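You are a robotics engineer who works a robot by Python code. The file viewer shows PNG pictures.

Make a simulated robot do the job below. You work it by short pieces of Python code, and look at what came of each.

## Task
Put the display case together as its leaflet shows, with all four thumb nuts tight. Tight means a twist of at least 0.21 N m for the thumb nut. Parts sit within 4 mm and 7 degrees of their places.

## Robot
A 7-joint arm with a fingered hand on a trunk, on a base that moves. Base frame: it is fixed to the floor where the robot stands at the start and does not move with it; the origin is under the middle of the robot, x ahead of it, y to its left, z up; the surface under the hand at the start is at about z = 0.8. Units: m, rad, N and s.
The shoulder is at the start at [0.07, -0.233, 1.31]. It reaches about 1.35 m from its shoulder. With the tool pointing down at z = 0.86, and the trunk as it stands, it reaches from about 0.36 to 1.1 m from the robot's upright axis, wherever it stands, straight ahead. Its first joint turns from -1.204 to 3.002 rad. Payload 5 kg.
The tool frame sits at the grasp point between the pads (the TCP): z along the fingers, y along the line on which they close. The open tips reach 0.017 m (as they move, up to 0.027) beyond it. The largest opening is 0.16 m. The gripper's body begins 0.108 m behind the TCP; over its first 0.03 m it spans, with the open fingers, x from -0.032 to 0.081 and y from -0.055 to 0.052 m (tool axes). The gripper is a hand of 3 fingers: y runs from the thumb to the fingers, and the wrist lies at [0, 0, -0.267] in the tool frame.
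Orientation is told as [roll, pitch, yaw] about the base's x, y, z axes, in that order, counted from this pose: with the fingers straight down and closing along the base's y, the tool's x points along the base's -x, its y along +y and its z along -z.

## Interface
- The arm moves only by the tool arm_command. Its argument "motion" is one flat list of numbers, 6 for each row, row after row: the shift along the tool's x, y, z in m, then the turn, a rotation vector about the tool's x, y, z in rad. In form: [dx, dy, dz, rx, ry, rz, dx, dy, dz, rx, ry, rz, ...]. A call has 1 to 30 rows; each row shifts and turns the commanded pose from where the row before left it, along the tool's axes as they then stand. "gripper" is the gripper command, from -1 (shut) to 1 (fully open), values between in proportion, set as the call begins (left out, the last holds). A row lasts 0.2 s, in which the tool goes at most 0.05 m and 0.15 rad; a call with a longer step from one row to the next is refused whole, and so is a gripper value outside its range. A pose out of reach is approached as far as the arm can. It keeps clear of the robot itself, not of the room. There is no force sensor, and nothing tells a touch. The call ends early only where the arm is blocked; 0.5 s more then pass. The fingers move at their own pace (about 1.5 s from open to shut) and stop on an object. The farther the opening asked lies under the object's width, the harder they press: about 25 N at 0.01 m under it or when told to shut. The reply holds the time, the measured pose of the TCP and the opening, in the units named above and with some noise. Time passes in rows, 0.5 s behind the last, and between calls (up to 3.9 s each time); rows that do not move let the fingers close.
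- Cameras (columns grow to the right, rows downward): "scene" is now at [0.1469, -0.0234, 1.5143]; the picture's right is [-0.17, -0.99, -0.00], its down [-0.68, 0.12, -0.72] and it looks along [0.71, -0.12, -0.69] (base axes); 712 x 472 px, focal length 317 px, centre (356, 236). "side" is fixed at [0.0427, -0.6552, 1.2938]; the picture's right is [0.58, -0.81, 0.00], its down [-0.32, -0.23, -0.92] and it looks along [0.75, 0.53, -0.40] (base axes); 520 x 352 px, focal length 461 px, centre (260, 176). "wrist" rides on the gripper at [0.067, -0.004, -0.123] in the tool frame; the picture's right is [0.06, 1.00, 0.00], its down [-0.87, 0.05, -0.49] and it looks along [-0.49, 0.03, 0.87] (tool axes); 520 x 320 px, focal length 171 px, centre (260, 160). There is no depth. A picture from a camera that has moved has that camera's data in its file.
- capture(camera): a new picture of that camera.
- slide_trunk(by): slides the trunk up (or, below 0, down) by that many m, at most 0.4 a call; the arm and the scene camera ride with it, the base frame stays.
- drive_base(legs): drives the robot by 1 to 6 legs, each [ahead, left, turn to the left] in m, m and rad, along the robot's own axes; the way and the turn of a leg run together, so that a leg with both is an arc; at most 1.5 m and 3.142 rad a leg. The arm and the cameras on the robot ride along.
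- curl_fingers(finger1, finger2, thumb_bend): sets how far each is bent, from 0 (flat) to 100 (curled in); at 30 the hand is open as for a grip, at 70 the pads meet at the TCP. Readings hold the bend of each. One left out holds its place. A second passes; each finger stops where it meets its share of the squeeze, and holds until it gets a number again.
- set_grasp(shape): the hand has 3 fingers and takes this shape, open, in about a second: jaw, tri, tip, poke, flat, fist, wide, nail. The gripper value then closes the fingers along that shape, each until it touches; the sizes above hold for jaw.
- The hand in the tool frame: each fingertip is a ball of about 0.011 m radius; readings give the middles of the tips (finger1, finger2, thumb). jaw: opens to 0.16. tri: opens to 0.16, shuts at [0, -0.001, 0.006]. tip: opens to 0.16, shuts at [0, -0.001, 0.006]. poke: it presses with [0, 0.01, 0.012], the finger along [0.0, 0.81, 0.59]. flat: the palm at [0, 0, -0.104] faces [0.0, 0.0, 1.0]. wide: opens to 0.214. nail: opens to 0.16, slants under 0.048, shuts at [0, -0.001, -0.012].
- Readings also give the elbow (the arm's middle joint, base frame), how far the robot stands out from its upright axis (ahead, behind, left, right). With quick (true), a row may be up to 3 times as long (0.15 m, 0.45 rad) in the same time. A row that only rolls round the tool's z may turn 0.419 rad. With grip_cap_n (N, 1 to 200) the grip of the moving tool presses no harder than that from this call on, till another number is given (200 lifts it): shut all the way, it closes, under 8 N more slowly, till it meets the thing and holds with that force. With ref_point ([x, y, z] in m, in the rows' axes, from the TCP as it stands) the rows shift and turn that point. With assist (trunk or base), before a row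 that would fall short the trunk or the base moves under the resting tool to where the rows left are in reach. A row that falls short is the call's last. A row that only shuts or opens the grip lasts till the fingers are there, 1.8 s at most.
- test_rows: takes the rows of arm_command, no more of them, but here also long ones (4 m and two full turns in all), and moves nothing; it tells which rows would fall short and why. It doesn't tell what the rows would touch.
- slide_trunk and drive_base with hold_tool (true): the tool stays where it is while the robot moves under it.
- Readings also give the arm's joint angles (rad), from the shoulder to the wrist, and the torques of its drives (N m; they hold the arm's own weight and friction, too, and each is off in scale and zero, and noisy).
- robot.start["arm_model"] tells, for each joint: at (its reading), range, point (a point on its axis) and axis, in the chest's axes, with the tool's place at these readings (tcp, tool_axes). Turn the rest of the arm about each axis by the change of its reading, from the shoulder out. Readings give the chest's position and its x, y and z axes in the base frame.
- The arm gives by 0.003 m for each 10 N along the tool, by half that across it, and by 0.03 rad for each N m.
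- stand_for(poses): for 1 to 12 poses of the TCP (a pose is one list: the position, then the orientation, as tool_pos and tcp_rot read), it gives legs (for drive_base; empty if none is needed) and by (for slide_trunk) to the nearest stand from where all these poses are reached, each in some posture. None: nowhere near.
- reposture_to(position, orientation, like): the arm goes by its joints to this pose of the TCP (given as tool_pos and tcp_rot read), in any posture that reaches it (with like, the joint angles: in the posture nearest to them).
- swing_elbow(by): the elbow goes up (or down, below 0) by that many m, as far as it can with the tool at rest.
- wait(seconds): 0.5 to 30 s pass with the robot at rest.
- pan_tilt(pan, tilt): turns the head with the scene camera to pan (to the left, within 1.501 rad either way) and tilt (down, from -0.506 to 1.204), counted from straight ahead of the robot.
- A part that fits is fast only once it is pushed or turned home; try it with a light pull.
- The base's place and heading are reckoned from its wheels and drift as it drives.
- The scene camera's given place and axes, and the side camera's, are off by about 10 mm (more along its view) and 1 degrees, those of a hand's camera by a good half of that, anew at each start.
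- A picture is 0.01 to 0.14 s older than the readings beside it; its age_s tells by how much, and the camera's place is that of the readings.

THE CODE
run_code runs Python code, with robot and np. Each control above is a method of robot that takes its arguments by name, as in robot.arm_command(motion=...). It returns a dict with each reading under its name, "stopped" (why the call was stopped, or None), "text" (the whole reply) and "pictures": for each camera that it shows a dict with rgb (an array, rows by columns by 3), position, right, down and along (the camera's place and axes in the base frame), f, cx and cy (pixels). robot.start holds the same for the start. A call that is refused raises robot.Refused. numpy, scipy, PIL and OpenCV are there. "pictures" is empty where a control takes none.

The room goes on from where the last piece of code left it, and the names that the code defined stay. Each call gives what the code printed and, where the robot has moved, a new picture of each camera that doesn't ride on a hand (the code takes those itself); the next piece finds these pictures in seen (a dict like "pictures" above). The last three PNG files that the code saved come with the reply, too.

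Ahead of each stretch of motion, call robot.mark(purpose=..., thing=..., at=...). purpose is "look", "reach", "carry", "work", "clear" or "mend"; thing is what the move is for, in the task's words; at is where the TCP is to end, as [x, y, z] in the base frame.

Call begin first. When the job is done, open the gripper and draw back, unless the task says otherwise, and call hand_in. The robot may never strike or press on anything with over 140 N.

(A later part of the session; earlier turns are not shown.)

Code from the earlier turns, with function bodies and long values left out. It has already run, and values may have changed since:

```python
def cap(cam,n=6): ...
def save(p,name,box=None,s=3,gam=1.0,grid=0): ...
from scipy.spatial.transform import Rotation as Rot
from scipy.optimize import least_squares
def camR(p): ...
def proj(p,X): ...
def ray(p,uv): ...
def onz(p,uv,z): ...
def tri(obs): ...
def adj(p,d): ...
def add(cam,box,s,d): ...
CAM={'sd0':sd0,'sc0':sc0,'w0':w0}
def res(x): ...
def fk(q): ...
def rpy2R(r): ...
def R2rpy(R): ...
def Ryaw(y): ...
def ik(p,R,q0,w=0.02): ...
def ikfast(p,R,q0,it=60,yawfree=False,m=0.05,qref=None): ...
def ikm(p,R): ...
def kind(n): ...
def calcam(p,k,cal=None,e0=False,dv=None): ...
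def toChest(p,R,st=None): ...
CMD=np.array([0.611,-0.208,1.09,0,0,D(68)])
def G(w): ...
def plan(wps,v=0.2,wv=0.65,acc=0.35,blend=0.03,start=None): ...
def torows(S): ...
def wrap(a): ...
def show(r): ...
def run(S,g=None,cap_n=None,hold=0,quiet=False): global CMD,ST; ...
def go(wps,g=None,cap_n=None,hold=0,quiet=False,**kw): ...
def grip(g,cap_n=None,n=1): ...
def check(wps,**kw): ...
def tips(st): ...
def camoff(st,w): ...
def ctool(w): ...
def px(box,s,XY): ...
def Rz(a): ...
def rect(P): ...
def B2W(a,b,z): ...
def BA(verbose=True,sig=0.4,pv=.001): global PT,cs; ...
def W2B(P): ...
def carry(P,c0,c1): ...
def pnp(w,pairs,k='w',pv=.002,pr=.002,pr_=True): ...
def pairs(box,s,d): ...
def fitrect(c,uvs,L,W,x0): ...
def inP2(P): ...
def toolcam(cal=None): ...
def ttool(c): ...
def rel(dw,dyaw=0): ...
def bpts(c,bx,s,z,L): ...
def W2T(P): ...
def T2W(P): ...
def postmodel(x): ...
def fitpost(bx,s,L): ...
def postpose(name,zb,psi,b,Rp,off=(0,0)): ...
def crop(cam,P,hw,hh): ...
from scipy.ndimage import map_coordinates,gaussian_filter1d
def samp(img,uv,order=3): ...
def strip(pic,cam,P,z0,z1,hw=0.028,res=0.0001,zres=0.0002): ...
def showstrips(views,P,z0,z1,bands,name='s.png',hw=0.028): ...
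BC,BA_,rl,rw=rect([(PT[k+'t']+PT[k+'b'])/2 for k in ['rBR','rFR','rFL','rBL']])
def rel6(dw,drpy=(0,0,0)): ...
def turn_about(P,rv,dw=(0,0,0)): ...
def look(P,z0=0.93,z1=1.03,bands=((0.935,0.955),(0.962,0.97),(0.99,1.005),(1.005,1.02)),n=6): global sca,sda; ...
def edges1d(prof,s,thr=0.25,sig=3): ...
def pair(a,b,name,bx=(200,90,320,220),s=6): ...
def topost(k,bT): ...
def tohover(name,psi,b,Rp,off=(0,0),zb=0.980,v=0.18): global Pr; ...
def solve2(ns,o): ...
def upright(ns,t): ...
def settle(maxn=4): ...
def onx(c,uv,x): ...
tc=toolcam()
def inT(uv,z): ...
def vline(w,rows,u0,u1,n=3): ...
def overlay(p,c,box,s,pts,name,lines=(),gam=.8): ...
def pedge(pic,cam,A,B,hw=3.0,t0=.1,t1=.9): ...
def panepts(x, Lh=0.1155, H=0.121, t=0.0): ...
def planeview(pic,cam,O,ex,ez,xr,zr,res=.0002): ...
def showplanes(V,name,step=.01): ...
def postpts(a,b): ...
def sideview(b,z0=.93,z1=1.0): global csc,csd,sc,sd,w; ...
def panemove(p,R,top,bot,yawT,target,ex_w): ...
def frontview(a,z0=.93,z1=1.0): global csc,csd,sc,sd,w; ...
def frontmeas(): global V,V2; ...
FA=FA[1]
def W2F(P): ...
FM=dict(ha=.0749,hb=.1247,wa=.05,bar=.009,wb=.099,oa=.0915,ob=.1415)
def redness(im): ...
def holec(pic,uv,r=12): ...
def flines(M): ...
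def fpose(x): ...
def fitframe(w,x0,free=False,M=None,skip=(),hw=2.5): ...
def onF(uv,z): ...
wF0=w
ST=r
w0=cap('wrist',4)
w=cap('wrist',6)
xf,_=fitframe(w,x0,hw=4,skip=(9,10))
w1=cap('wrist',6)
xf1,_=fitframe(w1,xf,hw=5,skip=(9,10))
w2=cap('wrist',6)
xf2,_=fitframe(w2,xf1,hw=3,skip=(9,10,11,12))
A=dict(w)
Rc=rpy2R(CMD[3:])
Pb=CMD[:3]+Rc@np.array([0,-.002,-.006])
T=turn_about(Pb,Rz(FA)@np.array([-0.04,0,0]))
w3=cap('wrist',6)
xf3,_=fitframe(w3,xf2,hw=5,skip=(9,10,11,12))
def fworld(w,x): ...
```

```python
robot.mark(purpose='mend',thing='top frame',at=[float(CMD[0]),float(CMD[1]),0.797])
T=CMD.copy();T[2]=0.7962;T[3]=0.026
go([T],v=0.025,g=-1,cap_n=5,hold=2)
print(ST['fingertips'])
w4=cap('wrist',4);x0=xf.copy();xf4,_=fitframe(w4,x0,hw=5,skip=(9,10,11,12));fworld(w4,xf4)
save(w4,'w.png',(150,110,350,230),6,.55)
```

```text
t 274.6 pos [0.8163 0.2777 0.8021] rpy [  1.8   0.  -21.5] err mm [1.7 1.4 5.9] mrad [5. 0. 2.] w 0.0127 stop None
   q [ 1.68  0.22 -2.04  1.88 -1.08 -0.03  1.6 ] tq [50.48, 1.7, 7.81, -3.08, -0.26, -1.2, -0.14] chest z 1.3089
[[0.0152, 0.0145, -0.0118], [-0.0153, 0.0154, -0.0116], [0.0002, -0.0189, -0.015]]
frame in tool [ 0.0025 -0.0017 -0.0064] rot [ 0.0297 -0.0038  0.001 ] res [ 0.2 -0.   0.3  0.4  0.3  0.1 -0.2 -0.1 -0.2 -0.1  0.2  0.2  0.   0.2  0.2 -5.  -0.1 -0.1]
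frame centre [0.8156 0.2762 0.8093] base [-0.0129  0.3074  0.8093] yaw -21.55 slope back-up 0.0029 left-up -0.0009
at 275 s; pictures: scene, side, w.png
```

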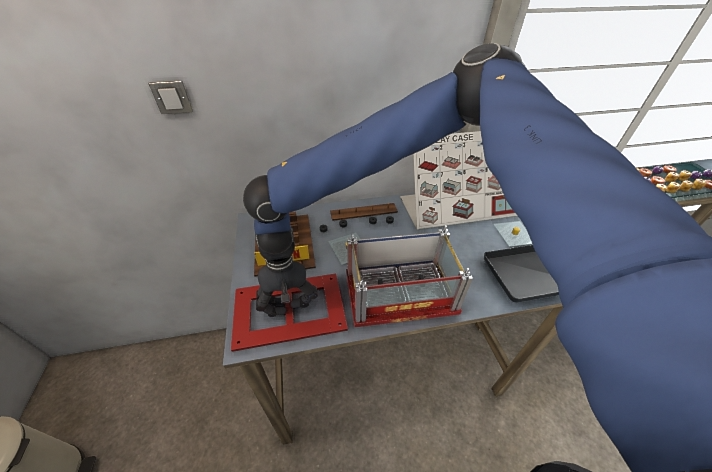

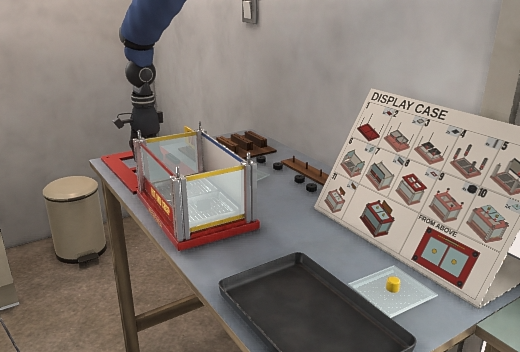

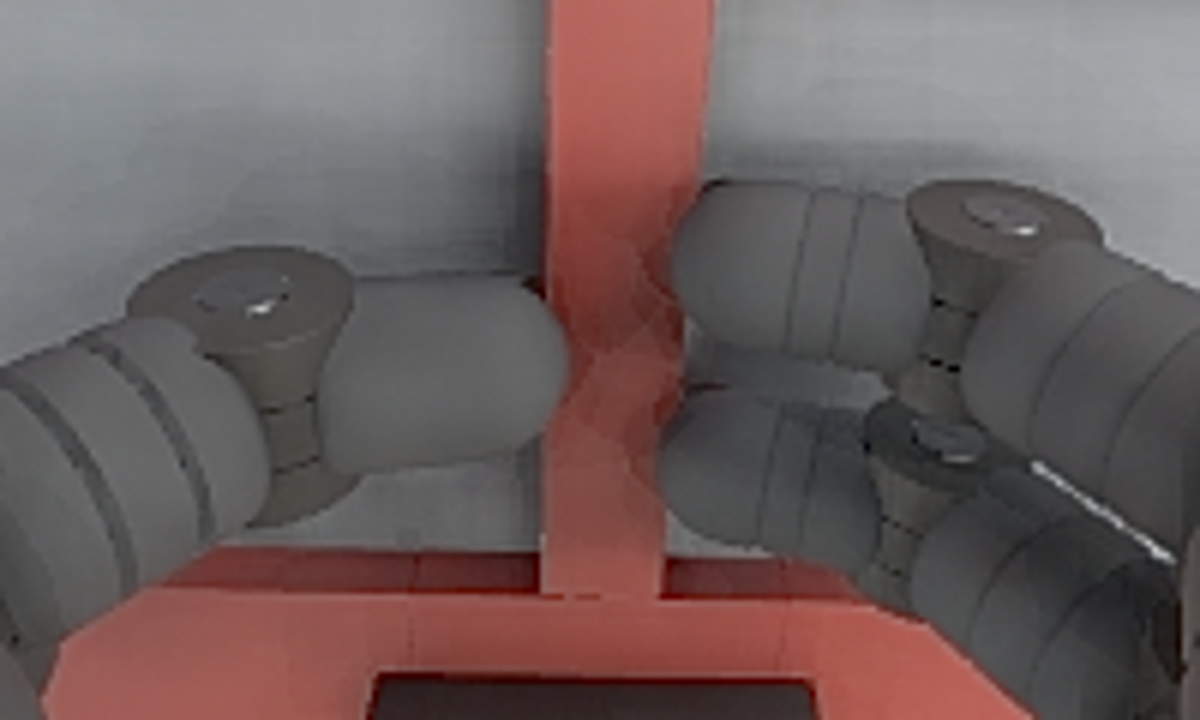

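```python
run(np.array([CMD]),g=G(0.026),hold=2);print(ST['fingertips'])
run(np.array([CMD]),g=-1,cap_n=6,hold=4);print(ST['fingertips'])
w5=cap('wrist',4);x0=xf.copy();xf5,_=fitframe(w5,x0,hw=5,skip=(9,10,11,12));fworld(w5,xf5)
save(w5,'w.png',(150,110,350,230),6,.55)
```

```text
t 276.3 pos [0.8163 0.2757 0.7978] rpy [  1.4   0.1 -21.5] err mm [ 1.7 -0.6  1.6] mrad [-2.  1.  2.] w 0.028 stop None
   q [ 1.68  0.22 -2.05  1.88 -1.08 -0.04  1.6 ] tq [55.23, -0.53, 11.79, -0.66, 1.02, -0.22, -0.07] chest z 1.309
[[0.0152, 0.0235, -0.0116], [-0.0144, 0.0239, -0.0111], [0.0008, -0.0228, -0.0133]]
t 277.6 pos [0.8171 0.2767 0.7971] rpy [  1.6  -0.1 -21.5] err mm [2.5 0.4 0.9] mrad [ 2. -1.  2.] w 0.0223 stop None
   q [ 1.68  0.22 -2.05  1.88 -1.08 -0.04  1.6 ] tq [55.74, 0.31, 12.22, -1.12, 0.93, -0.23, -0.03] chest z 1.309
[[0.0151, 0.0204, -0.0125], [-0.0151, 0.0206, -0.0127], [-0.0004, -0.0207, -0.0156]]
frame in tool [ 0.0033 -0.0001 -0.0122] rot [0.0282 0.0016 0.0013] res [ 0.3 -0.   0.2  0.4 -0.   0.5 -0.  -0.1 -0.2  0.1  0.  -0.   0.  -0.  -0.1]
frame centre [0.8158 0.2763 0.8075] base [-0.0128  0.3076  0.8075] yaw -21.53 slope back-up -0.0024 left-up -0.0011
at 278 s; pictures: scene, side, w.png
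```

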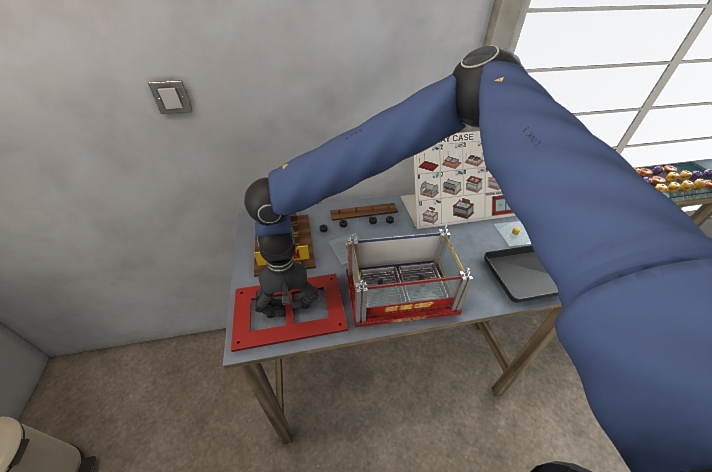

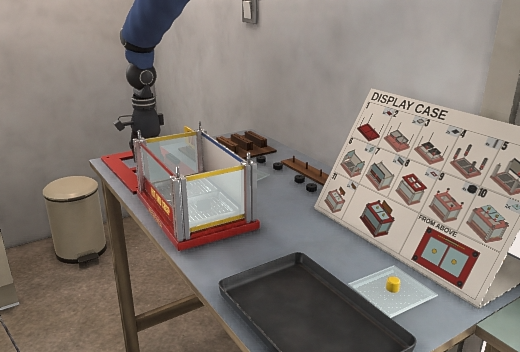

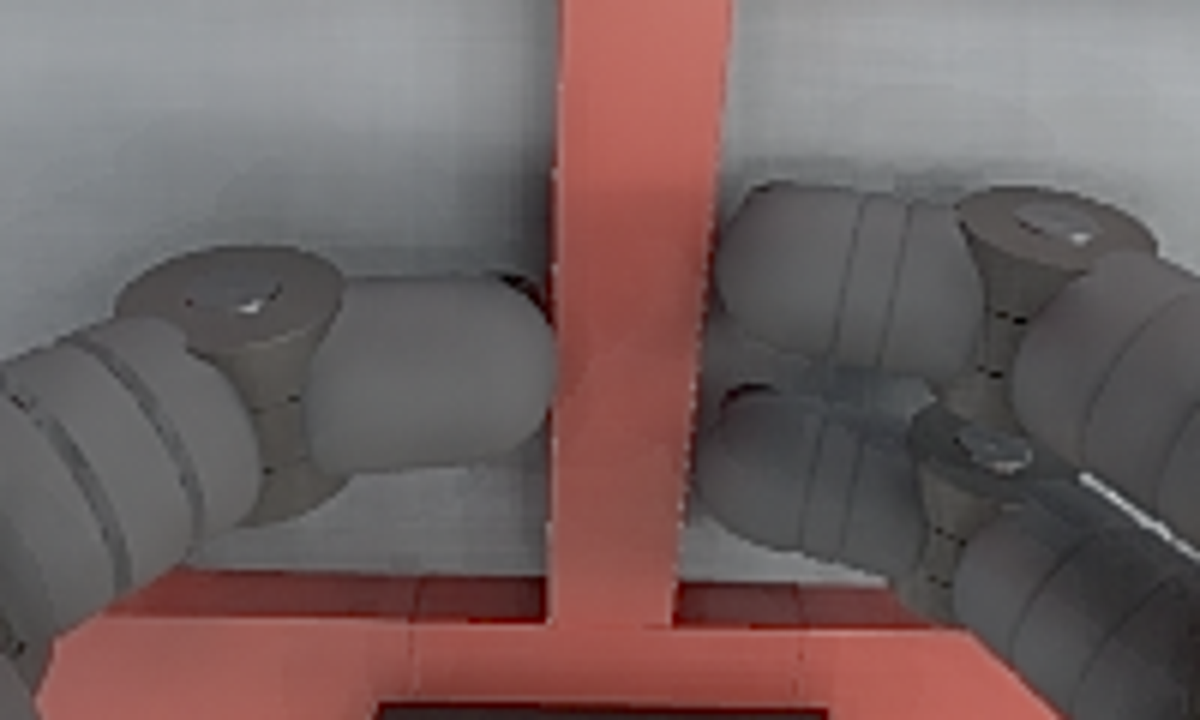

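```python
print(list(CAM.keys()))
p0=robot.start['pictures'];print(p0.keys(),robot.start['tool_pos'],robot.start['tcp_rot'],robot.start['gripper_width'])
u,v=proj(p0['side'],np.array(robot.start['tool_pos']));print(u,v)
save(p0['side'],'a.png',None,2.5,.7)
save(p0['scene'],'b.png',None,2,.7)
c=calcam(wF0,'w')
for nm,v,z_ in(('board bottom R',(505,661),.80),('board bottom L',(884,659),.80),('board top R',(501,674),.807),('board top L',(890,672),.807),('block bottom R',(594,687),.807),('block bottom L',(806,685),.807),('frame back',(550,612),.81)):
    print(nm,W2F(onz(c,np.array(v)/2.8,z_)).round(4))
w=cap('wrist',4);save(w,'w.png',(150,110,350,320),4,.55)
```

```text
['sd0', 'sc0', 'w0', 'sc1', 'w1', 'w2', 'w3', 'sd2', 'w4', 'w5', 'w6', 'w7', 'w8', 'w9', 'w10', 'w11', 'w12', 'w13', 'w14', 'w15', 'w16']
dict_keys(['scene', 'wrist', 'side']) [0.6447, -0.476, 1.0971] [0.001, 0.002, 0.001] 0.1596
409.9624821262469 135.65575077806875
board bottom R [ 0.1349 -0.0876  0.8   ]
board bottom L [0.1368 0.0928 0.8   ]
board top R [ 0.1343 -0.0869  0.807 ]
board top L [0.137  0.0934 0.807 ]
block bottom R [ 0.1448 -0.0469  0.807 ]
block bottom L [0.146  0.0535 0.807 ]
frame back [ 0.0913 -0.0599  0.81  ]
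at 278 s; pictures: a.png, b.png, w.png
```

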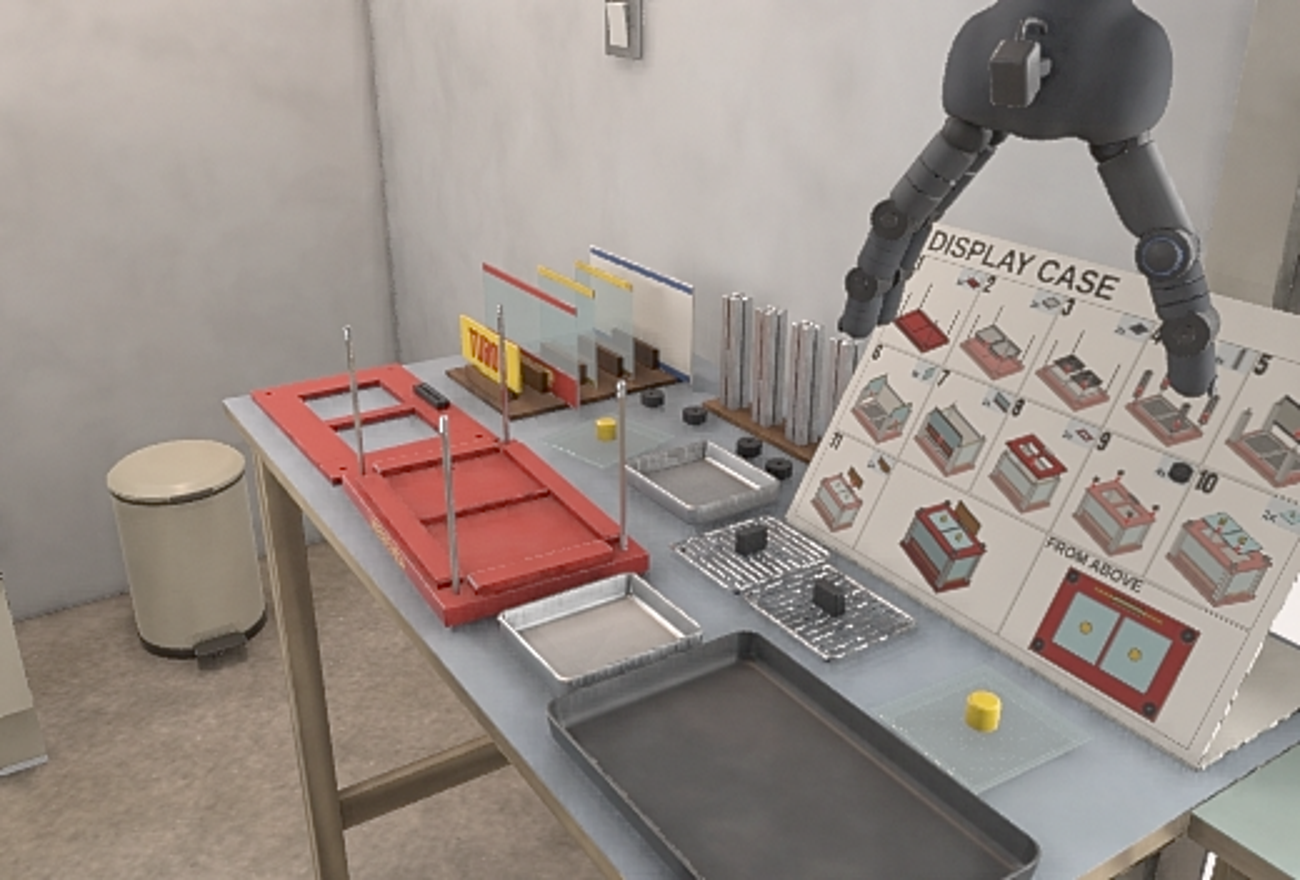

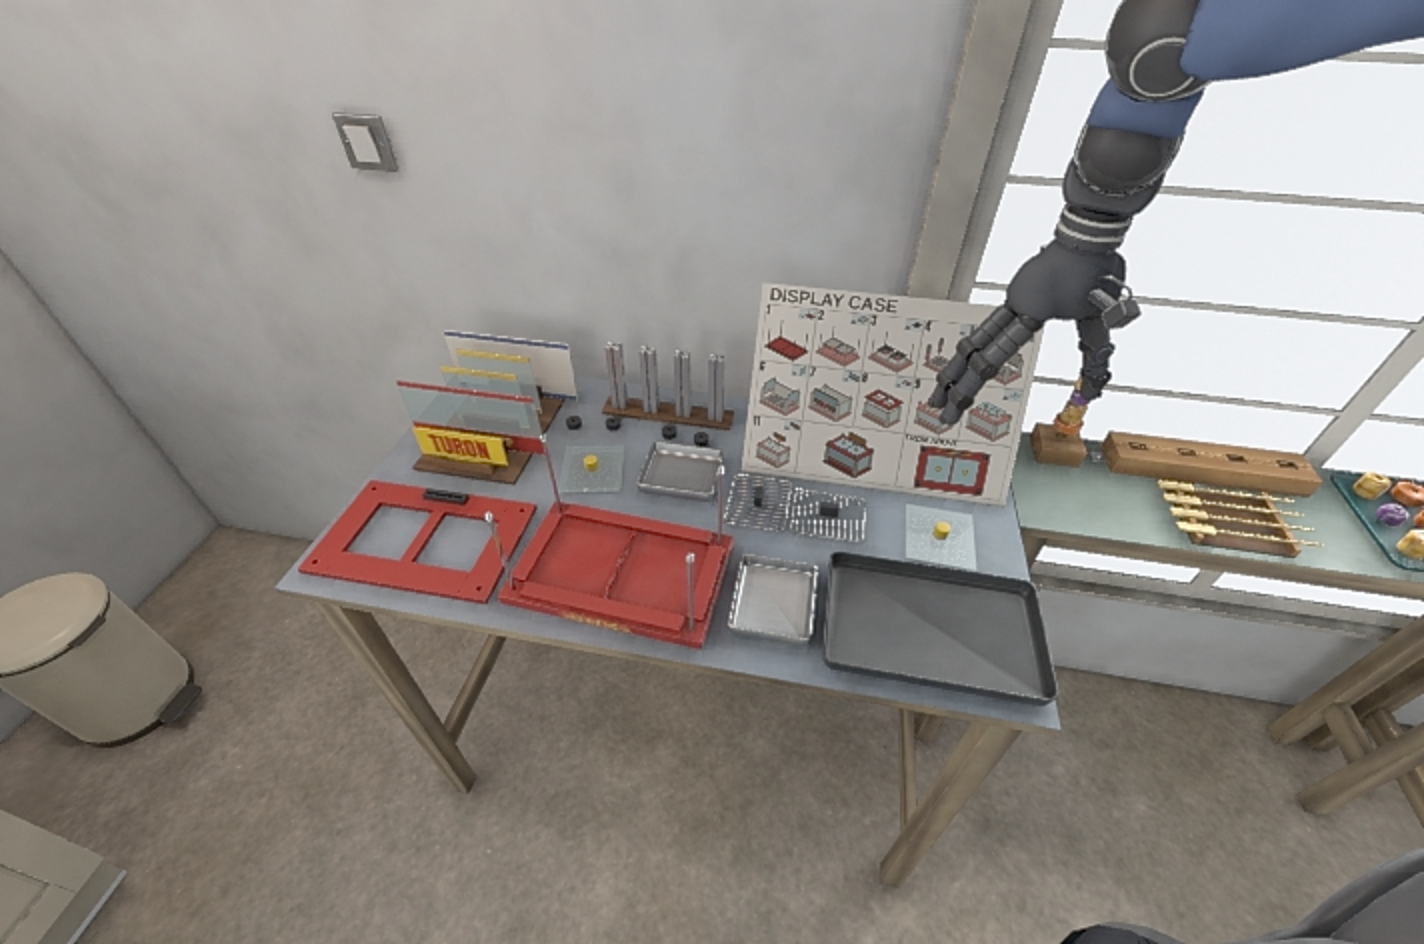

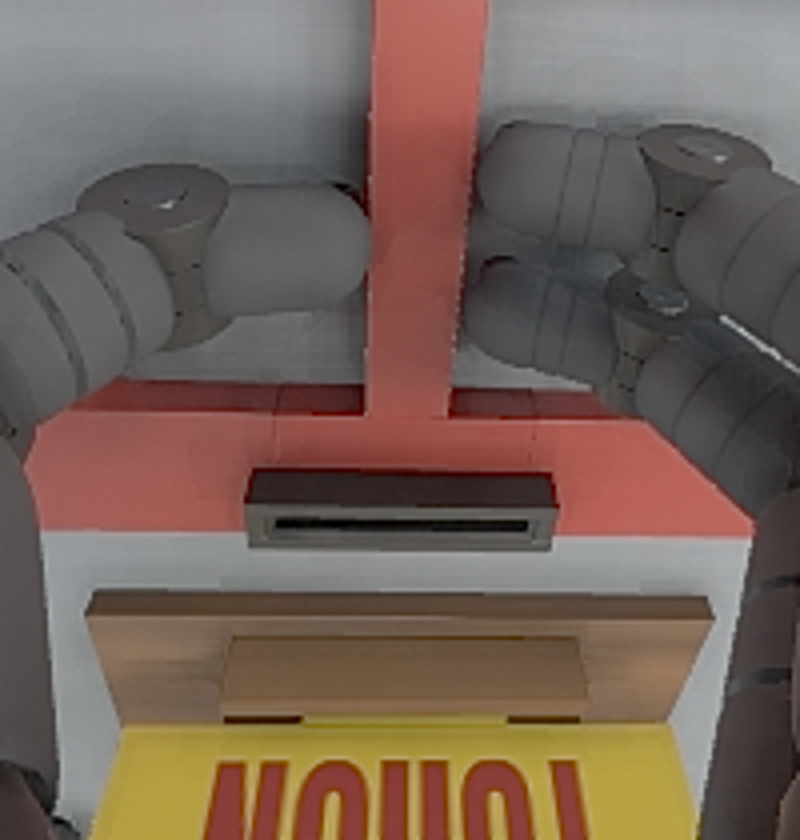

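```python
c=calcam(wF0,'w')
for v in((1374,2),(1300,133),(1215,290),(1117,463)): print('table left',W2F(onz(c,np.array(v)/2.8,.80)).round(4))
for v in((1293,96),(1200,270),(1100,462)): print('frame left',W2F(onz(c,np.array(v)/2.8,.81)).round(4))
save(wF0,'w.png',(380,0,520,190),5,.7,10)
sc=cap('scene',6);csc=calcam(sc,'sc');save(sc,'a.png',(215,275,275,375),10,.8,10)
```

```text
table left [-0.1129  0.1596  0.8   ]
table left [-0.0857  0.1591  0.8   ]
table left [-0.0437  0.1596  0.8   ]
table left [0.0212 0.1587 0.8   ]
frame left [-0.0916  0.1406  0.81  ]
frame left [-0.0504  0.1403  0.81  ]
frame left [0.0151 0.1408 0.81  ]
at 278 s; pictures: w.png, a.png
```

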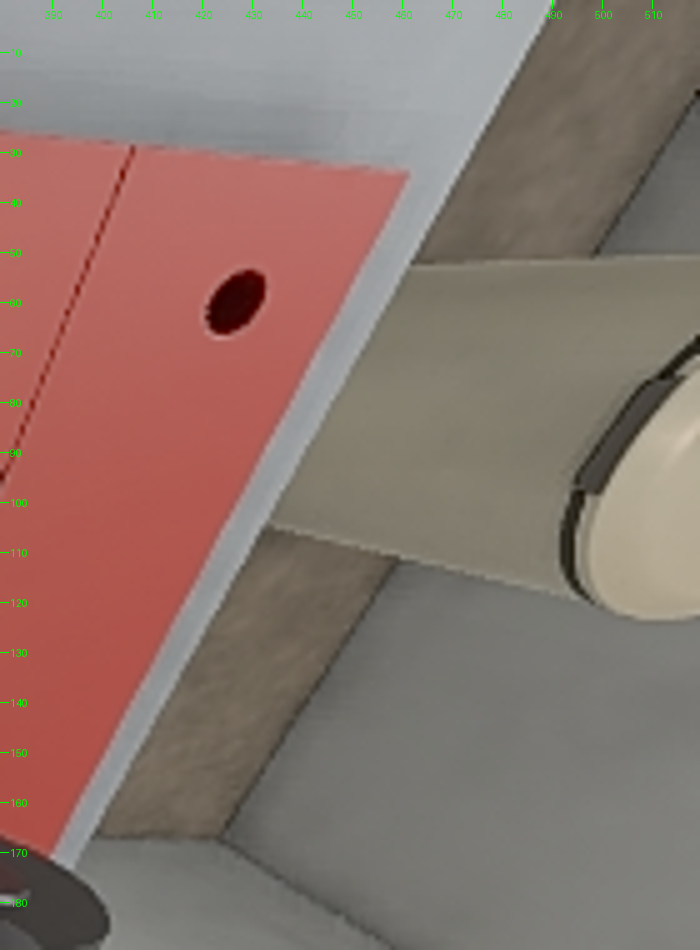

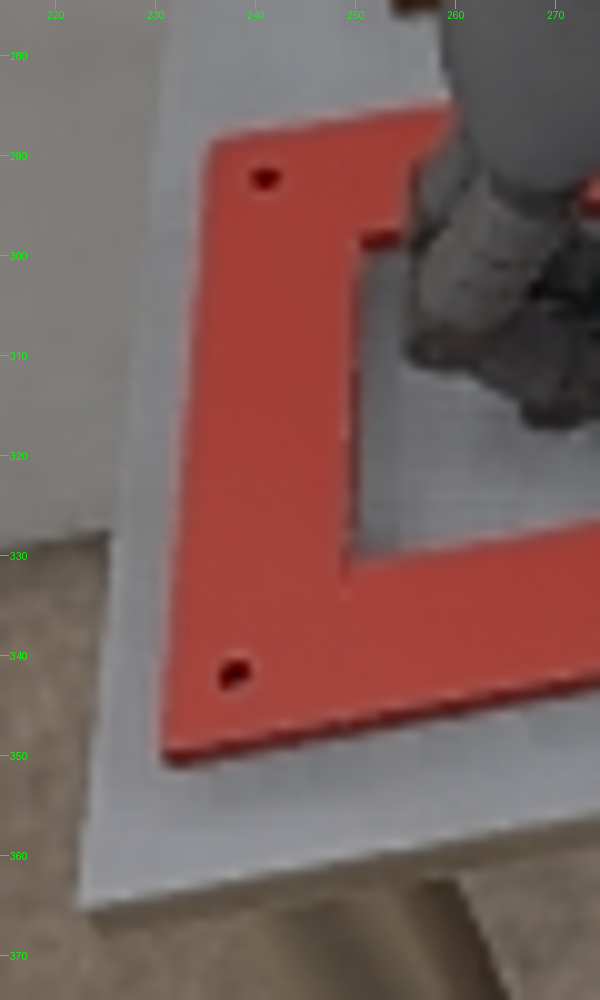

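```python
fb=Rz(FA)@np.array([0,1.,0]);fa=Rz(FA)@np.array([1.,0,0])
robot.mark(purpose='mend',thing='top frame',at=[float(x) for x in CMD[:3]+fb*.022])
go([rel((0,0,.003))],v=0.02,hold=2);print(ST['fingertips'])
go([rel(fb*.022)],v=0.035);print(ST['fingertips'])
w6=cap('wrist',4);xf6,_=fitframe(w6,xf5,hw=5,skip=(8,9,10,11,12));cF,RF=fworld(w6,xf6)
save(w6,'w.png',None,2.5,.7)
```

```text
t 278.6 pos [0.816 0.277 0.799] rpy [  1.7  -0.1 -21.5] err mm [ 1.4  0.7 -0.2] mrad [ 4. -1.  2.] w 0.0189 stop None
   q [ 1.68  0.22 -2.05  1.87 -1.07 -0.04  1.6 ] tq [58.4, -0.29, 13.03, -0.59, 0.5, -0.26, 0.01] chest z 1.3164
[[0.0148, 0.0185, -0.0128], [-0.0146, 0.0192, -0.0128], [0.0001, -0.0183, -0.0151]]
t 279.9 pos [0.8259 0.2979 0.7993] rpy [  1.7  -0.1 -21.5] err mm [3.2 1.1 0.1] mrad [ 4. -1.  2.] w 0.0179 stop None
   q [ 1.67  0.18 -2.04  1.85 -1.08 -0.03  1.61] tq [56.48, 0.23, 12.88, -0.71, 0.93, -0.23, -0.01] chest z 1.3164
[[0.0148, 0.0185, -0.0128], [-0.0151, 0.0174, -0.0135], [0.0001, -0.0183, -0.0151]]
frame in tool [ 0.0027 -0.0002 -0.0096] rot [0.029  0.0007 0.0038] res [ 0.2 -0.   0.2  0.4  0.3  0.3 -0.1 -0.2 -0.1  0.1  0.1  0.   0.3  0.  -0.1 -0. ]
frame centre [0.8233 0.297  0.8082] base [-0.0148  0.3296  0.8082] yaw -21.67 slope back-up -0.0013 left-up -0.0008
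at 280 s; pictures: scene, side, w.png
```

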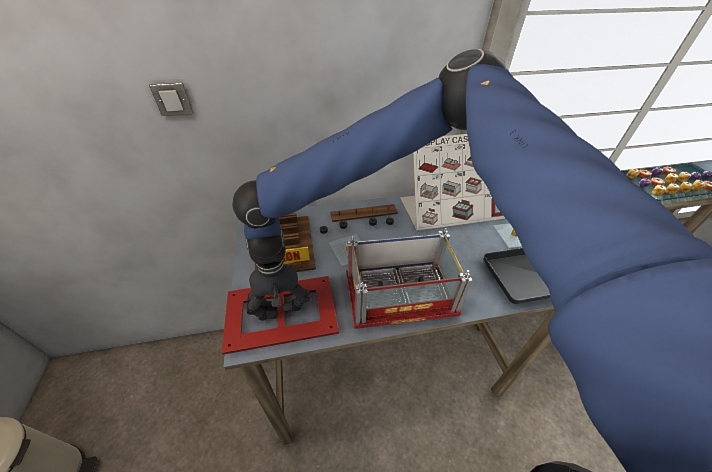

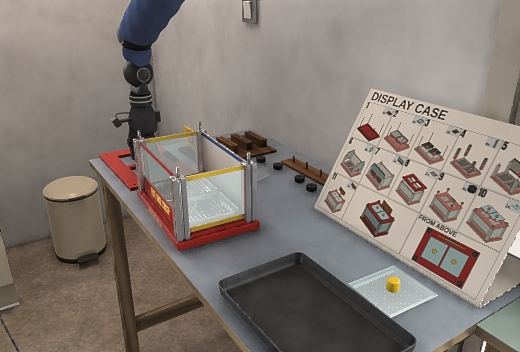

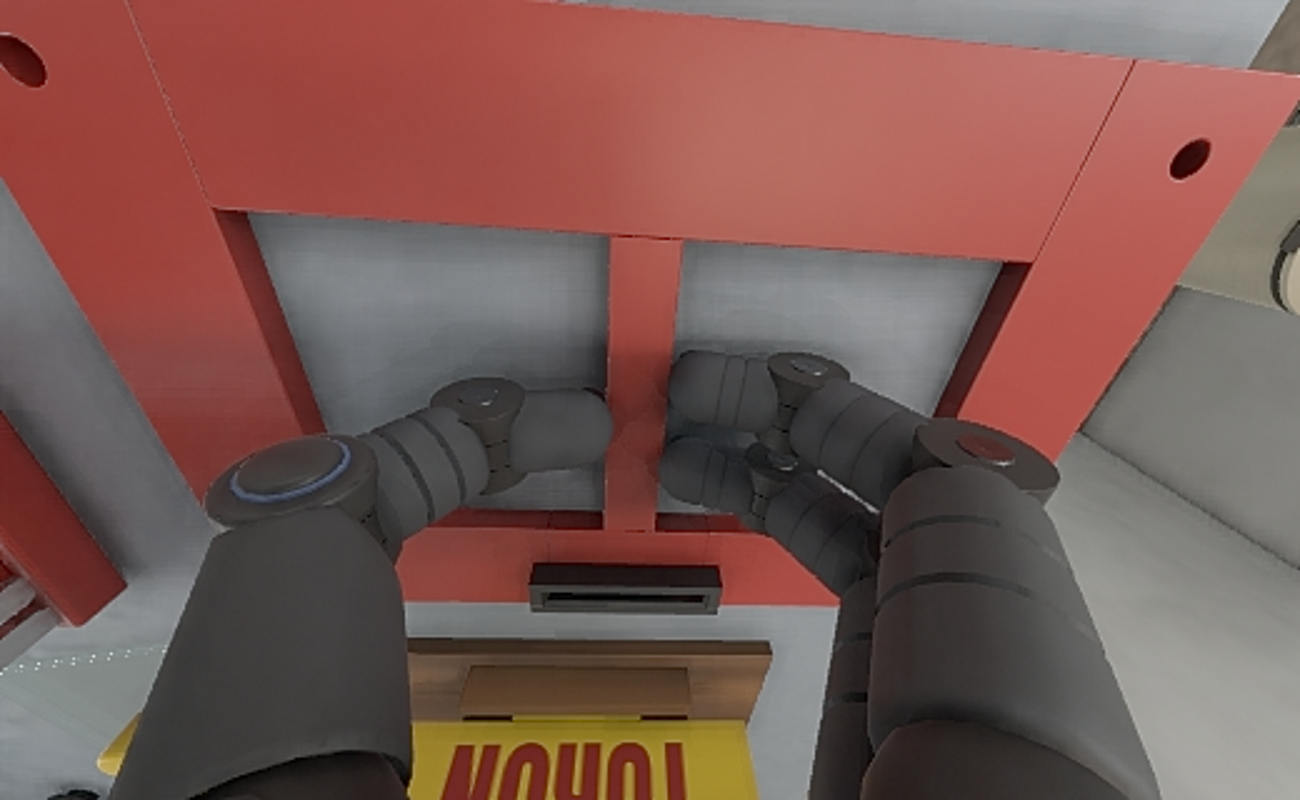

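```python
run(np.array([CMD]),g=G(0.03),cap_n=200,hold=1,quiet=True)
GC=cF+fb*0.0662+fa*0.0005;YF=FA+np.pi
robot.mark(purpose='reach',thing='top frame',at=[float(GC[0]),float(GC[1]),0.813])
go([rel((0,0,0.862-CMD[2]))],v=0.12)
ST=robot.set_grasp(shape='jaw');print(ST['fingertips'],ST['gripper_width'])
wps=[np.r_[GC[:2],0.862,.035,0,YF],np.r_[GC[:2],0.836,.035,0,YF]]
kw=dict(wv=0.72,blend=0.01,v=[.24,.1],acc=.5);check(wps,**kw)
go(wps,g=1,**kw);print(ST['fingertips'])
w=cap('wrist',8);save(w,'w.png',None,2.8,.75,20)
```

```text
t 282.8 pos [0.8257 0.2965 0.8633] rpy [  1.7  -0.1 -21.5] err mm [ 3.  -0.3  1.3] mrad [ 4. -1.  2.] w 0.0303 stop None
   q [ 1.74  0.21 -1.98  1.9  -1.14  0.03  1.64] tq [58.01, 1.65, 12.4, -1.47, -0.04, -0.09, -0.02] chest z 1.3164
[[0.0154, 0.0893, 0.0073], [-0.0148, 0.09, 0.0076], [0.0004, -0.0898, 0.0058]] 0.1582
25 rows; every row is in reach
t 289.2 pos [0.8513 0.3594 0.8356] rpy [  1.9  -0.1 158.4] err mm [ 3.1  1.  -0.4] mrad [-2. -1. -1.] w 0.1593 stop None
   q [ 1.89 -0.07 -2.23  1.79 -0.88  0.18 -1.35] tq [57.08, 5.51, 10.13, -3.44, -0.1, -0.19, 0.0] chest z 1.3157
[[0.0149, 0.0917, 0.0061], [-0.0152, 0.0905, 0.006], [0.0008, -0.0918, 0.0054]]
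at 289 s; pictures: scene, side, w.png
```

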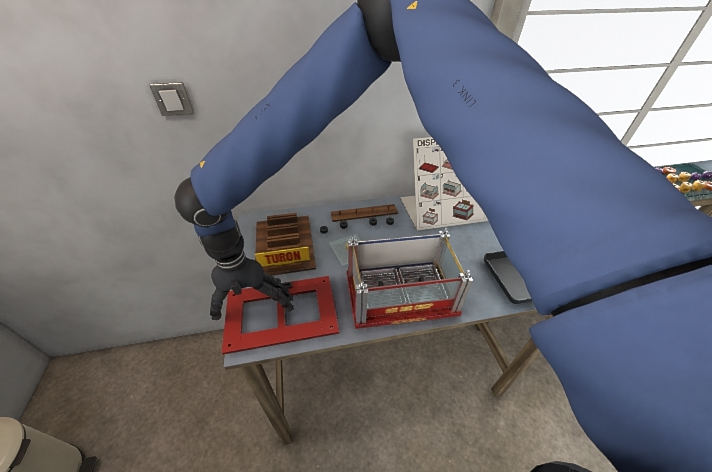

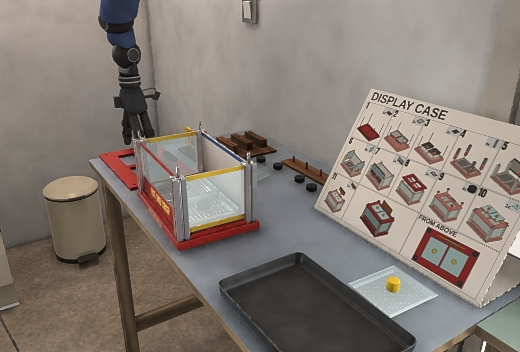

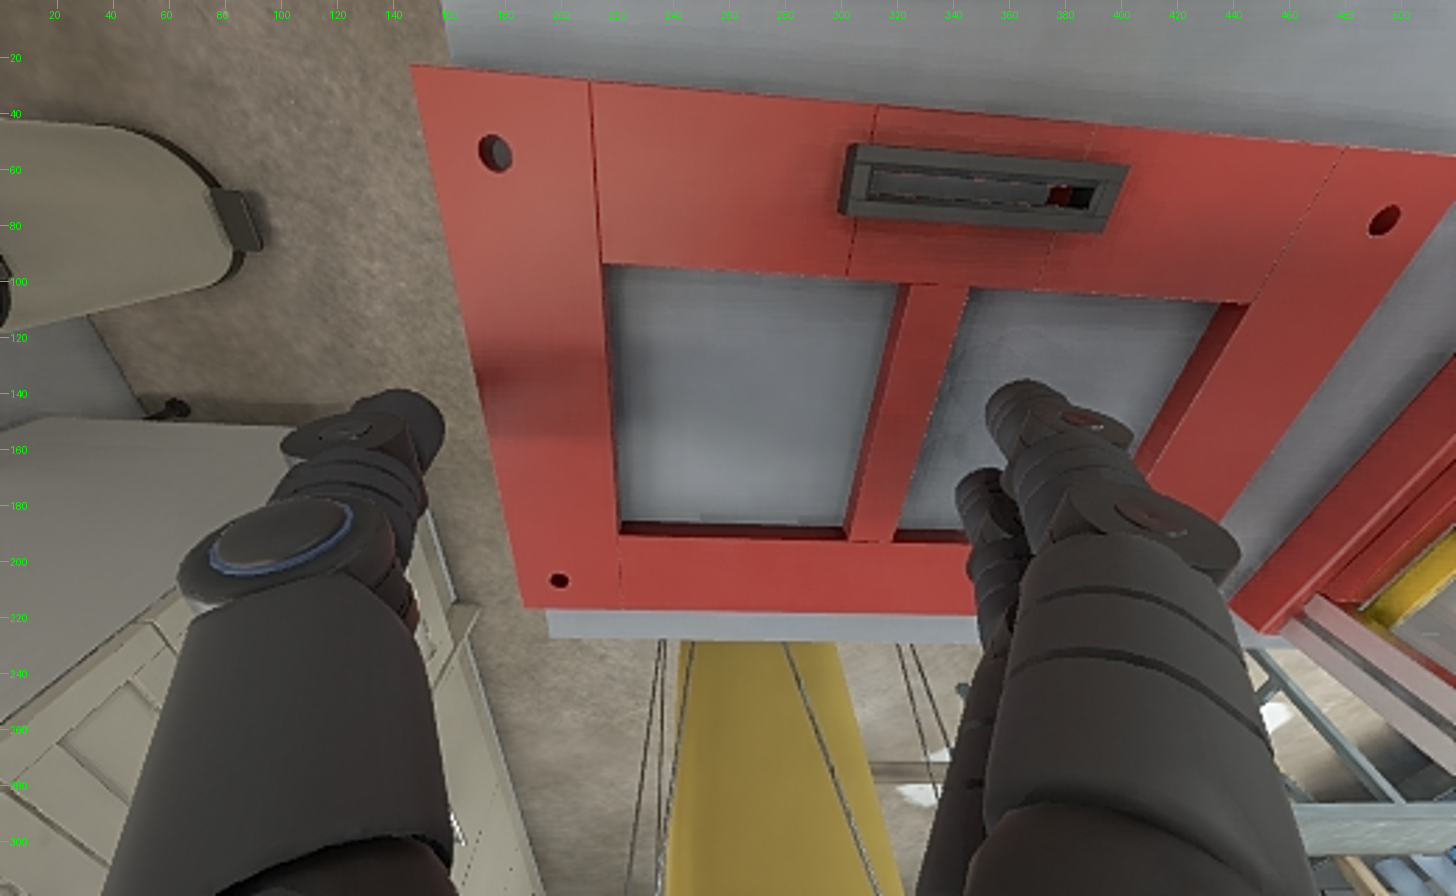

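```python
def fpose(x): return Rot.from_rotvec(x[3:6]).as_matrix()@np.diag([1.,-1,-1]),x[:3]
def flines(M):
    wa,bar,wb,oa,ob=[M[k] for k in('wa','bar','wb','oa','ob')]
    return [((wa,wb-.004),(wa,bar+.012),(1,0)),((wa,-bar-.004),(wa,-.07),(1,0)),
     ((wa-.004,bar),(-wa+.004,bar),(0,-1)),((wa-.004,-bar),(.03,-bar),(0,1)),
     ((wa-.004,wb),(-wa+.004,wb),(0,1)),((wa-.004,-wb),(.02,-wb),(0,-1)),
     ((oa,ob-.012),(oa,.04),(-1,0)),((oa,.04),(oa,-.09),(-1,0)),((oa-.004,ob),(.03,ob),(0,-1)),((-.04,ob),(-oa+.004,ob),(0,-1)),
     ((-wa,wb-.004),(-wa,bar+.008),(-1,0)),((-oa,ob-.014),(-oa,0),(1,0))]
def holec(pic,uv,r=10):
    u0,v0=int(uv[0]),int(uv[1]);a=redness(pic['rgb'][v0-r:v0+r+1,u0-r:u0+r+1]);hi=np.median(np.r_[a[0],a[-1],a[:,0],a[:,-1]])
    m=np.clip((hi*.85-a)/(hi*.3),0,1);yy,xx=np.mgrid[:2*r+1,:2*r+1]
    return np.array([u0-r+.5+(m*xx).sum()/m.sum(),v0-r+.5+(m*yy).sum()/m.sum()]),m.sum()
HS=[(1,1),(-1,1),(1,-1)]
def fitframe(w,x0,free=False,skip=(),hw=2.5,holes=HS,pr=True):
    M=dict(FM);x=np.array(x0,float);ks=['wa','bar','wb','oa','ob','ha'] if free else []
    for it in range(3):
        Rf,t=fpose(x);F=lambda a,b:t+Rf@np.array([a,b,0]);obs=[]
        for li,(A,B,ins) in enumerate(flines(M)):
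            if li in skip: continue
            a=proj(tc,F(*A));b=proj(tc,F(*B));d=(b-a)/np.linalg.norm(b-a);n=np.array([-d[1],d[0]])
            for t0,t1 in((0,.5),(.5,1)):
                s=np.arange(-hw-1,hw+1,.05);tt=np.linspace(t0,t1,30);uv=a+(b-a)*tt[:,None,None]+s[None,:,None]*n
                if uv[...,1].min()<0 or uv[...,0].min()<0 or uv[...,0].max()>520: continue
                pf=samp(w['rgb'],uv,1).mean(0);g=np.linalg.norm(gaussian_filter1d(pf,12,axis=0,order=1),axis=1)*(np.abs(s)<hw)
                i=g.argmax();obs.append((li,a+(b-a)*(t0+t1)/2+s[i]*n))
        SG=[h for h in holes if 12<proj(tc,F(h[0]*M['ha'],h[1]*M['hb']))[0]<508];H=[holec(w,proj(tc,F(h[0]*M['ha'],h[1]*M['hb'])),10 if h[0]>0 else 6)[0] for h in SG]
        def res(y):
            Rf,t=fpose(y);MM=dict(M);MM.update(zip(ks,y[6:]));F=lambda a,b:t+Rf@np.array([a,b,0]);L=flines(MM);r=[]
            for li,uv in obs:
                a=proj(tc,F(*L[li][0]));b=proj(tc,F(*L[li][1]));d=(b-a)/np.linalg.norm(b-a);r.append((uv-a)@np.array([-d[1],d[0]]))
            for h,q in zip(SG,H): r+=list(2*(proj(tc,F(h[0]*MM['ha'],h[1]*MM['hb']))-q))
            return np.array(r)/.3
        o=least_squares(res,np.r_[x,[M[k] for k in ks]],x_scale=.001,loss='soft_l1');x=o.x[:6];M.update(zip(ks,o.x[6:]))
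    if pr: print('frame in tool',x[:3].round(4),'rot',x[3:].round(4),'res',(o.fun*.3).round(1))
    if free: print({k:round(float(v),4) for k,v in M.items()})
    return x,M
pk={(.0749,.1247):(495,153),(.0749,-.1247):(1384,220),(-.0749,.1247):(559,580),(.05,.0999):(602,263),(-.05,.0999):(618,535),(.05,-.009):(969,287),(.0917,.1415):(410,65)}
o=least_squares(lambda x:np.concatenate([proj(tc,fpose(x)[1]+fpose(x)[0]@np.r_[k,0])-np.array(v)/2.8 for k,v in pk.items()]),[0,.066,.02,0,0,0],x_scale=.001);print(o.x,o.fun.round(1))
xg,M=fitframe(w,o.x,True);fworld(w,xg);wG0=w
Rf,t=fpose(xg)
for z_ in(.7995,.80): print('table edge',[W2F(onz(calcam(w,'w'),np.array(v)/2.8,z_)).round(4) for v in((441,2),(452,64),(549,636))],W2F(fworld(w,xg)[0]))
save(w,'w.png',(160,35,200,75),16,.7,5)
```

```text
[-0.0045  0.0645  0.0284  0.0309 -0.0003  0.0017] [ 0.2  0.2 -0.   0.3  0.2  0.1 -0.5 -0.1 -0.1 -0.   0.2 -0.4 -0.  -0.1]
frame in tool [-0.0048  0.0646  0.0284] rot [0.0338 0.0046 0.0038] res [-0.   0.   0.  -0.1  0.1 -0.2 -0.1  0.   0.2  0.   0.1  0.1  1.  -0.1 -0.4 -0.   0.1  0.1 -0.2 -0.1 -0.  -0.  -0.  -0.  -0.2  0.   0.2 -0.1 -0.1 -0.1]
{'ha': 0.075, 'hb': 0.1247, 'wa': 0.0502, 'bar': 0.0091, 'wb': 0.1, 'oa': 0.092, 'ob': 0.1415}
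frame centre [0.8227 0.2999 0.8092] base [-0.0166  0.3319  0.8092] yaw -21.88 slope back-up 0.0047 left-up 0.0017
frame centre [0.8227 0.2999 0.8092] base [-0.0166  0.3319  0.8092] yaw -21.88 slope back-up 0.0047 left-up 0.0017
table edge [array([0.105 , 0.1601, 0.7995]), array([0.0933, 0.1601, 0.7995]), array([-0.1218,  0.1622,  0.7995])] [-0.0012  0.0246  0.8092]
frame centre [0.8227 0.2999 0.8092] base [-0.0166  0.3319  0.8092] yaw -21.88 slope back-up 0.0047 left-up 0.0017
table edge [array([0.1049, 0.1599, 0.8   ]), array([0.0932, 0.1599, 0.8   ]), array([-0.1211,  0.162 ,  0.8   ])] [-0.0012  0.0246  0.8092]
at 289 s; pictures: w.png
```

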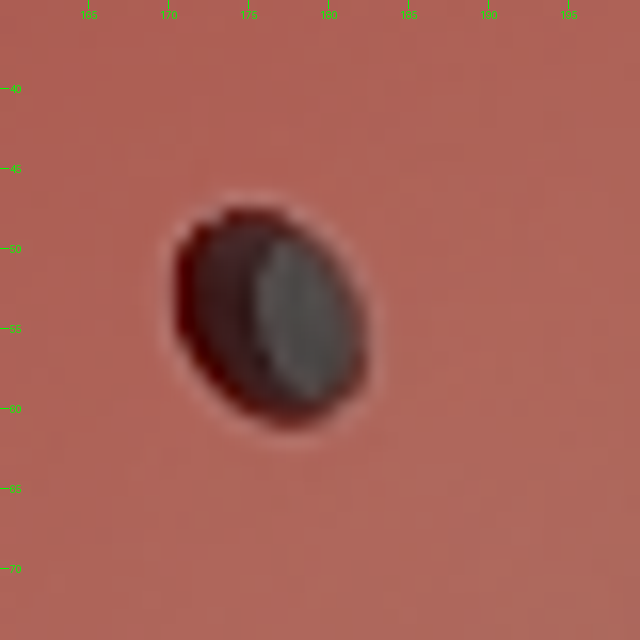

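```python
FM.update(M)
Rc=rpy2R([0,0,YF]);dw=Rc@np.array([-.0042,-.001,0]);dw[2]=0
go([rel(dw+[0,0,-.006]),rel(dw+[0,0,-.0212])],v=0.04,blend=0.003)
w0=cap('wrist',3);x0=xg+[.004,.0018,-.0212,0,0,0];x1,_=fitframe(w0,x0,hw=4)
run(np.array([CMD]),g=-1,cap_n=10,hold=3);print(ST['fingertips'])
go([rel6((0,0,-.006),(-.033,0,0))],v=0.015,hold=2);print(ST['fingertips'])
w=cap('wrist',4);x2,_=fitframe(w,x1,hw=4);save(w,'w.png',None,2.5,.75,20)
```

```text
t 290.4 pos [0.8463 0.3618 0.8154] rpy [  1.9   0.1 158.4] err mm [1.7 0.9 0.6] mrad [-2.  1. -1.] w 0.1593 stop None
   q [ 1.86 -0.08 -2.25  1.78 -0.87  0.15 -1.35] tq [56.81, 5.67, 10.1, -3.3, -0.13, -0.23, -0.03] chest z 1.3157
frame in tool [0.0004 0.067  0.0084] rot [0.0347 0.0029 0.003 ] res [-0.1  0.   0.  -0.   0.   4.  -0.  -0.2  0.3  0.1 -0.  -0.   0.2  0.  -0.4  0.3 -0.   0.  -0.3 -0.2  0.  -0.  -0.1 -0.  -0.1  0.1  0.1 -0.3]
t 291.7 pos [0.8465 0.3617 0.8154] rpy [  1.9   0.1 158.3] err mm [1.9 0.8 0.6] mrad [-2.  1. -3.] w 0.1481 stop None
   q [ 1.86 -0.08 -2.25  1.78 -0.87  0.15 -1.35] tq [56.47, 4.38, 9.37, -3.31, -0.52, -0.16, -0.02] chest z 1.3157
[[0.0153, 0.0842, 0.0073], [-0.0148, 0.0847, 0.0072], [-0.0002, -0.085, 0.0045]]
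t 293.2 pos [0.8472 0.3607 0.8144] rpy [  1.3  -0.2 158.4] err mm [ 2.6 -0.2  5.6] mrad [21. -3. -1.] w 0.1474 stop None
   q [ 1.86 -0.07 -2.25  1.78 -0.86  0.15 -1.36] tq [50.24, 4.49, 6.17, -2.93, -0.44, -0.53, 0.02] chest z 1.3158
[[0.0153, 0.0842, 0.0073], [-0.0148, 0.0847, 0.0072], [-0.0002, -0.085, 0.0045]]
frame in tool [0.0003 0.0657 0.0065] rot [0.0244 0.0038 0.0032] res [ 0.  -0.1  0.  -0.1 -0.   4.  -0.1 -0.1  0.2 -0.  -0.  -0.   0.2  0.1 -0.4  0.3  0.   0.1 -0.4 -0.3  0.  -0.  -0.1 -0.1 -0.   0.1  0.2 -0.2]
at 293 s; pictures: scene, side, w.png
```

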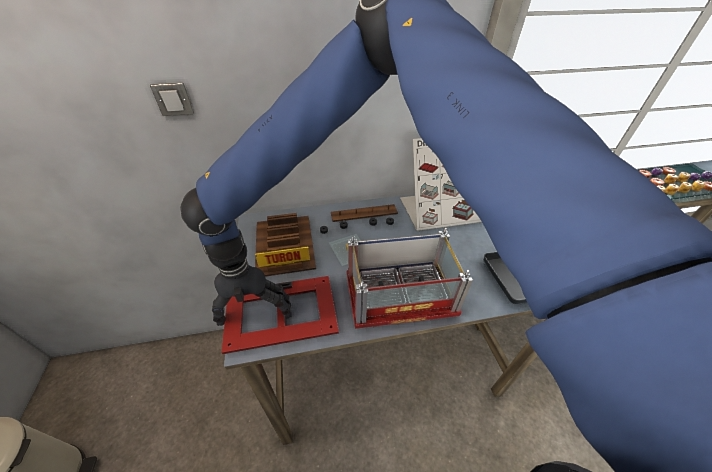

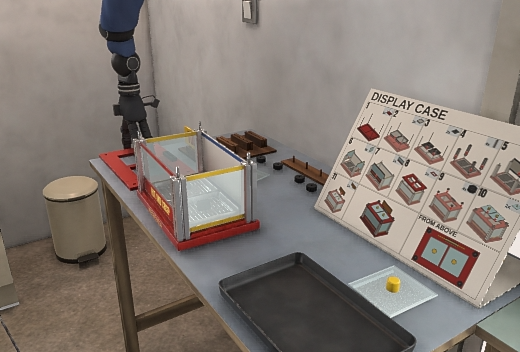

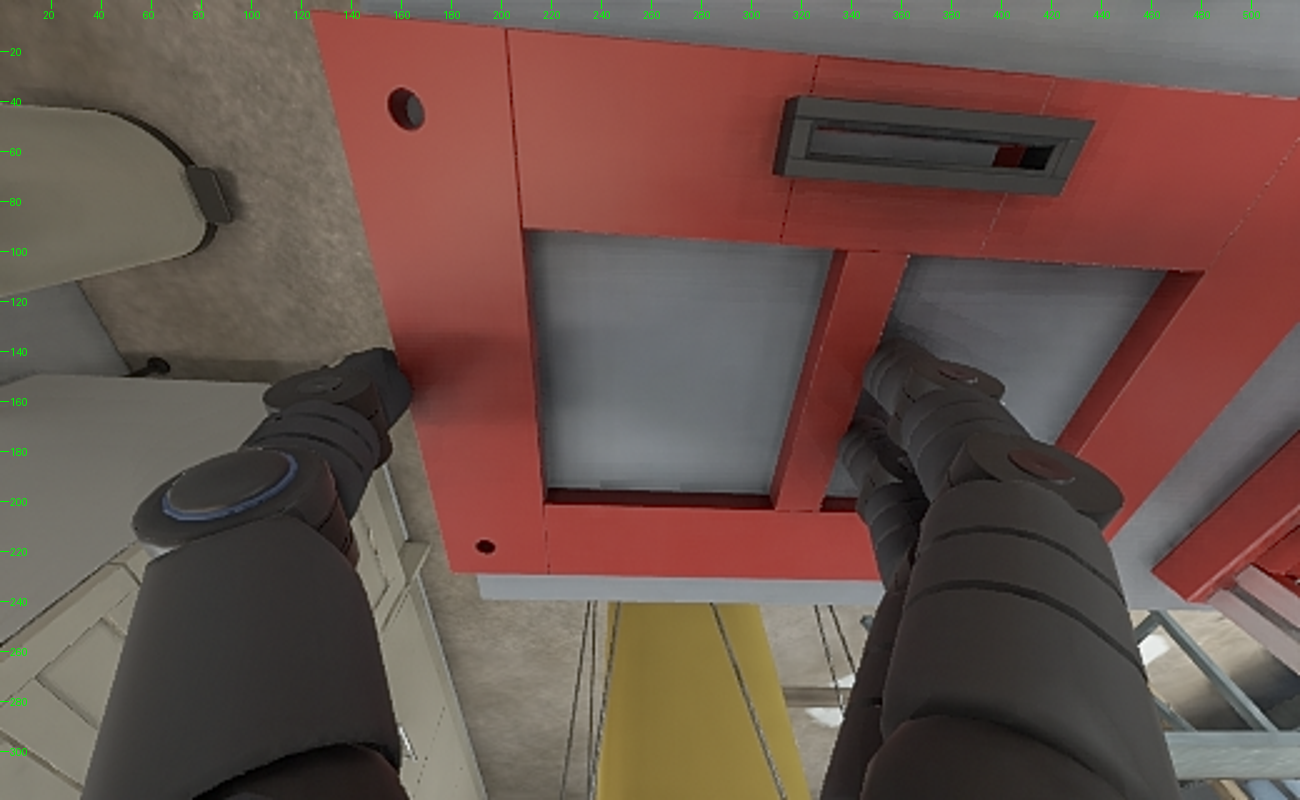

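```python
go([rel6((0,0,-.003))],v=0.015,hold=1);print(ST['fingertips'])
w=cap('wrist',2);x3,_=fitframe(w,x2,hw=3,skip=(3,),pr=False);print(x3.round(4))
robot.mark(purpose='carry',thing='top frame',at=[float(x) for x in B2W(0,.066,0.967)])
T=CMD.copy();T[2]=0.830;T[3]=x3[3]
go([T],v=0.04);print(ST['fingertips'])
w=cap('wrist',3);x4,_=fitframe(w,x3,hw=4,skip=(3,));fworld(w,x4);save(w,'w.png',None,2.5,.75,20)
```

```text
t 293.9 pos [0.8469 0.3619 0.8129] rpy [  1.8  -0.2 158.3] err mm [2.3 1.  7.1] mrad [30. -3. -3.] w 0.1473 stop None
   q [ 1.86 -0.08 -2.25  1.78 -0.87  0.15 -1.36] tq [46.47, 5.57, 3.46, -1.92, -0.55, -0.38, 0.0] chest z 1.3159
[[0.0153, 0.0842, 0.0073], [-0.015, 0.0838, 0.0059], [-0.0002, -0.085, 0.0045]]
[0.0003 0.066  0.0061 0.0326 0.0026 0.0028]
t 295.1 pos [0.8459 0.3602 0.8296] rpy [  1.5  -0.1 158.4] err mm [ 1.3 -0.7 -0.4] mrad [-6. -1.  0.] w 0.1474 stop None
   q [ 1.88 -0.06 -2.23  1.8  -0.88  0.16 -1.35] tq [57.23, 4.89, 10.61, -4.39, -0.39, -0.15, -0.02] chest z 1.315
[[0.0153, 0.0842, 0.0073], [-0.0154, 0.0842, 0.0076], [-0.0002, -0.085, 0.0045]]
frame in tool [0.0003 0.0657 0.0071] rot [ 0.0381 -0.0038  0.0029] res [ 0.1 -0.  -0.   0.1  0.1  3.9  0.3  0.  -0.1  0.   0.1 -0.  -0.4  0.3 -0.   0.1 -0.4 -0.3  0.1  0.  -0.2 -0.1 -0.1  0.1  0.  -0.4]
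frame centre [0.8229 0.2995 0.8236] base [-0.0162  0.3316  0.8236] yaw -21.73 slope back-up -0.0044 left-up 0.0111
at 295 s; pictures: scene, side, w.png
```

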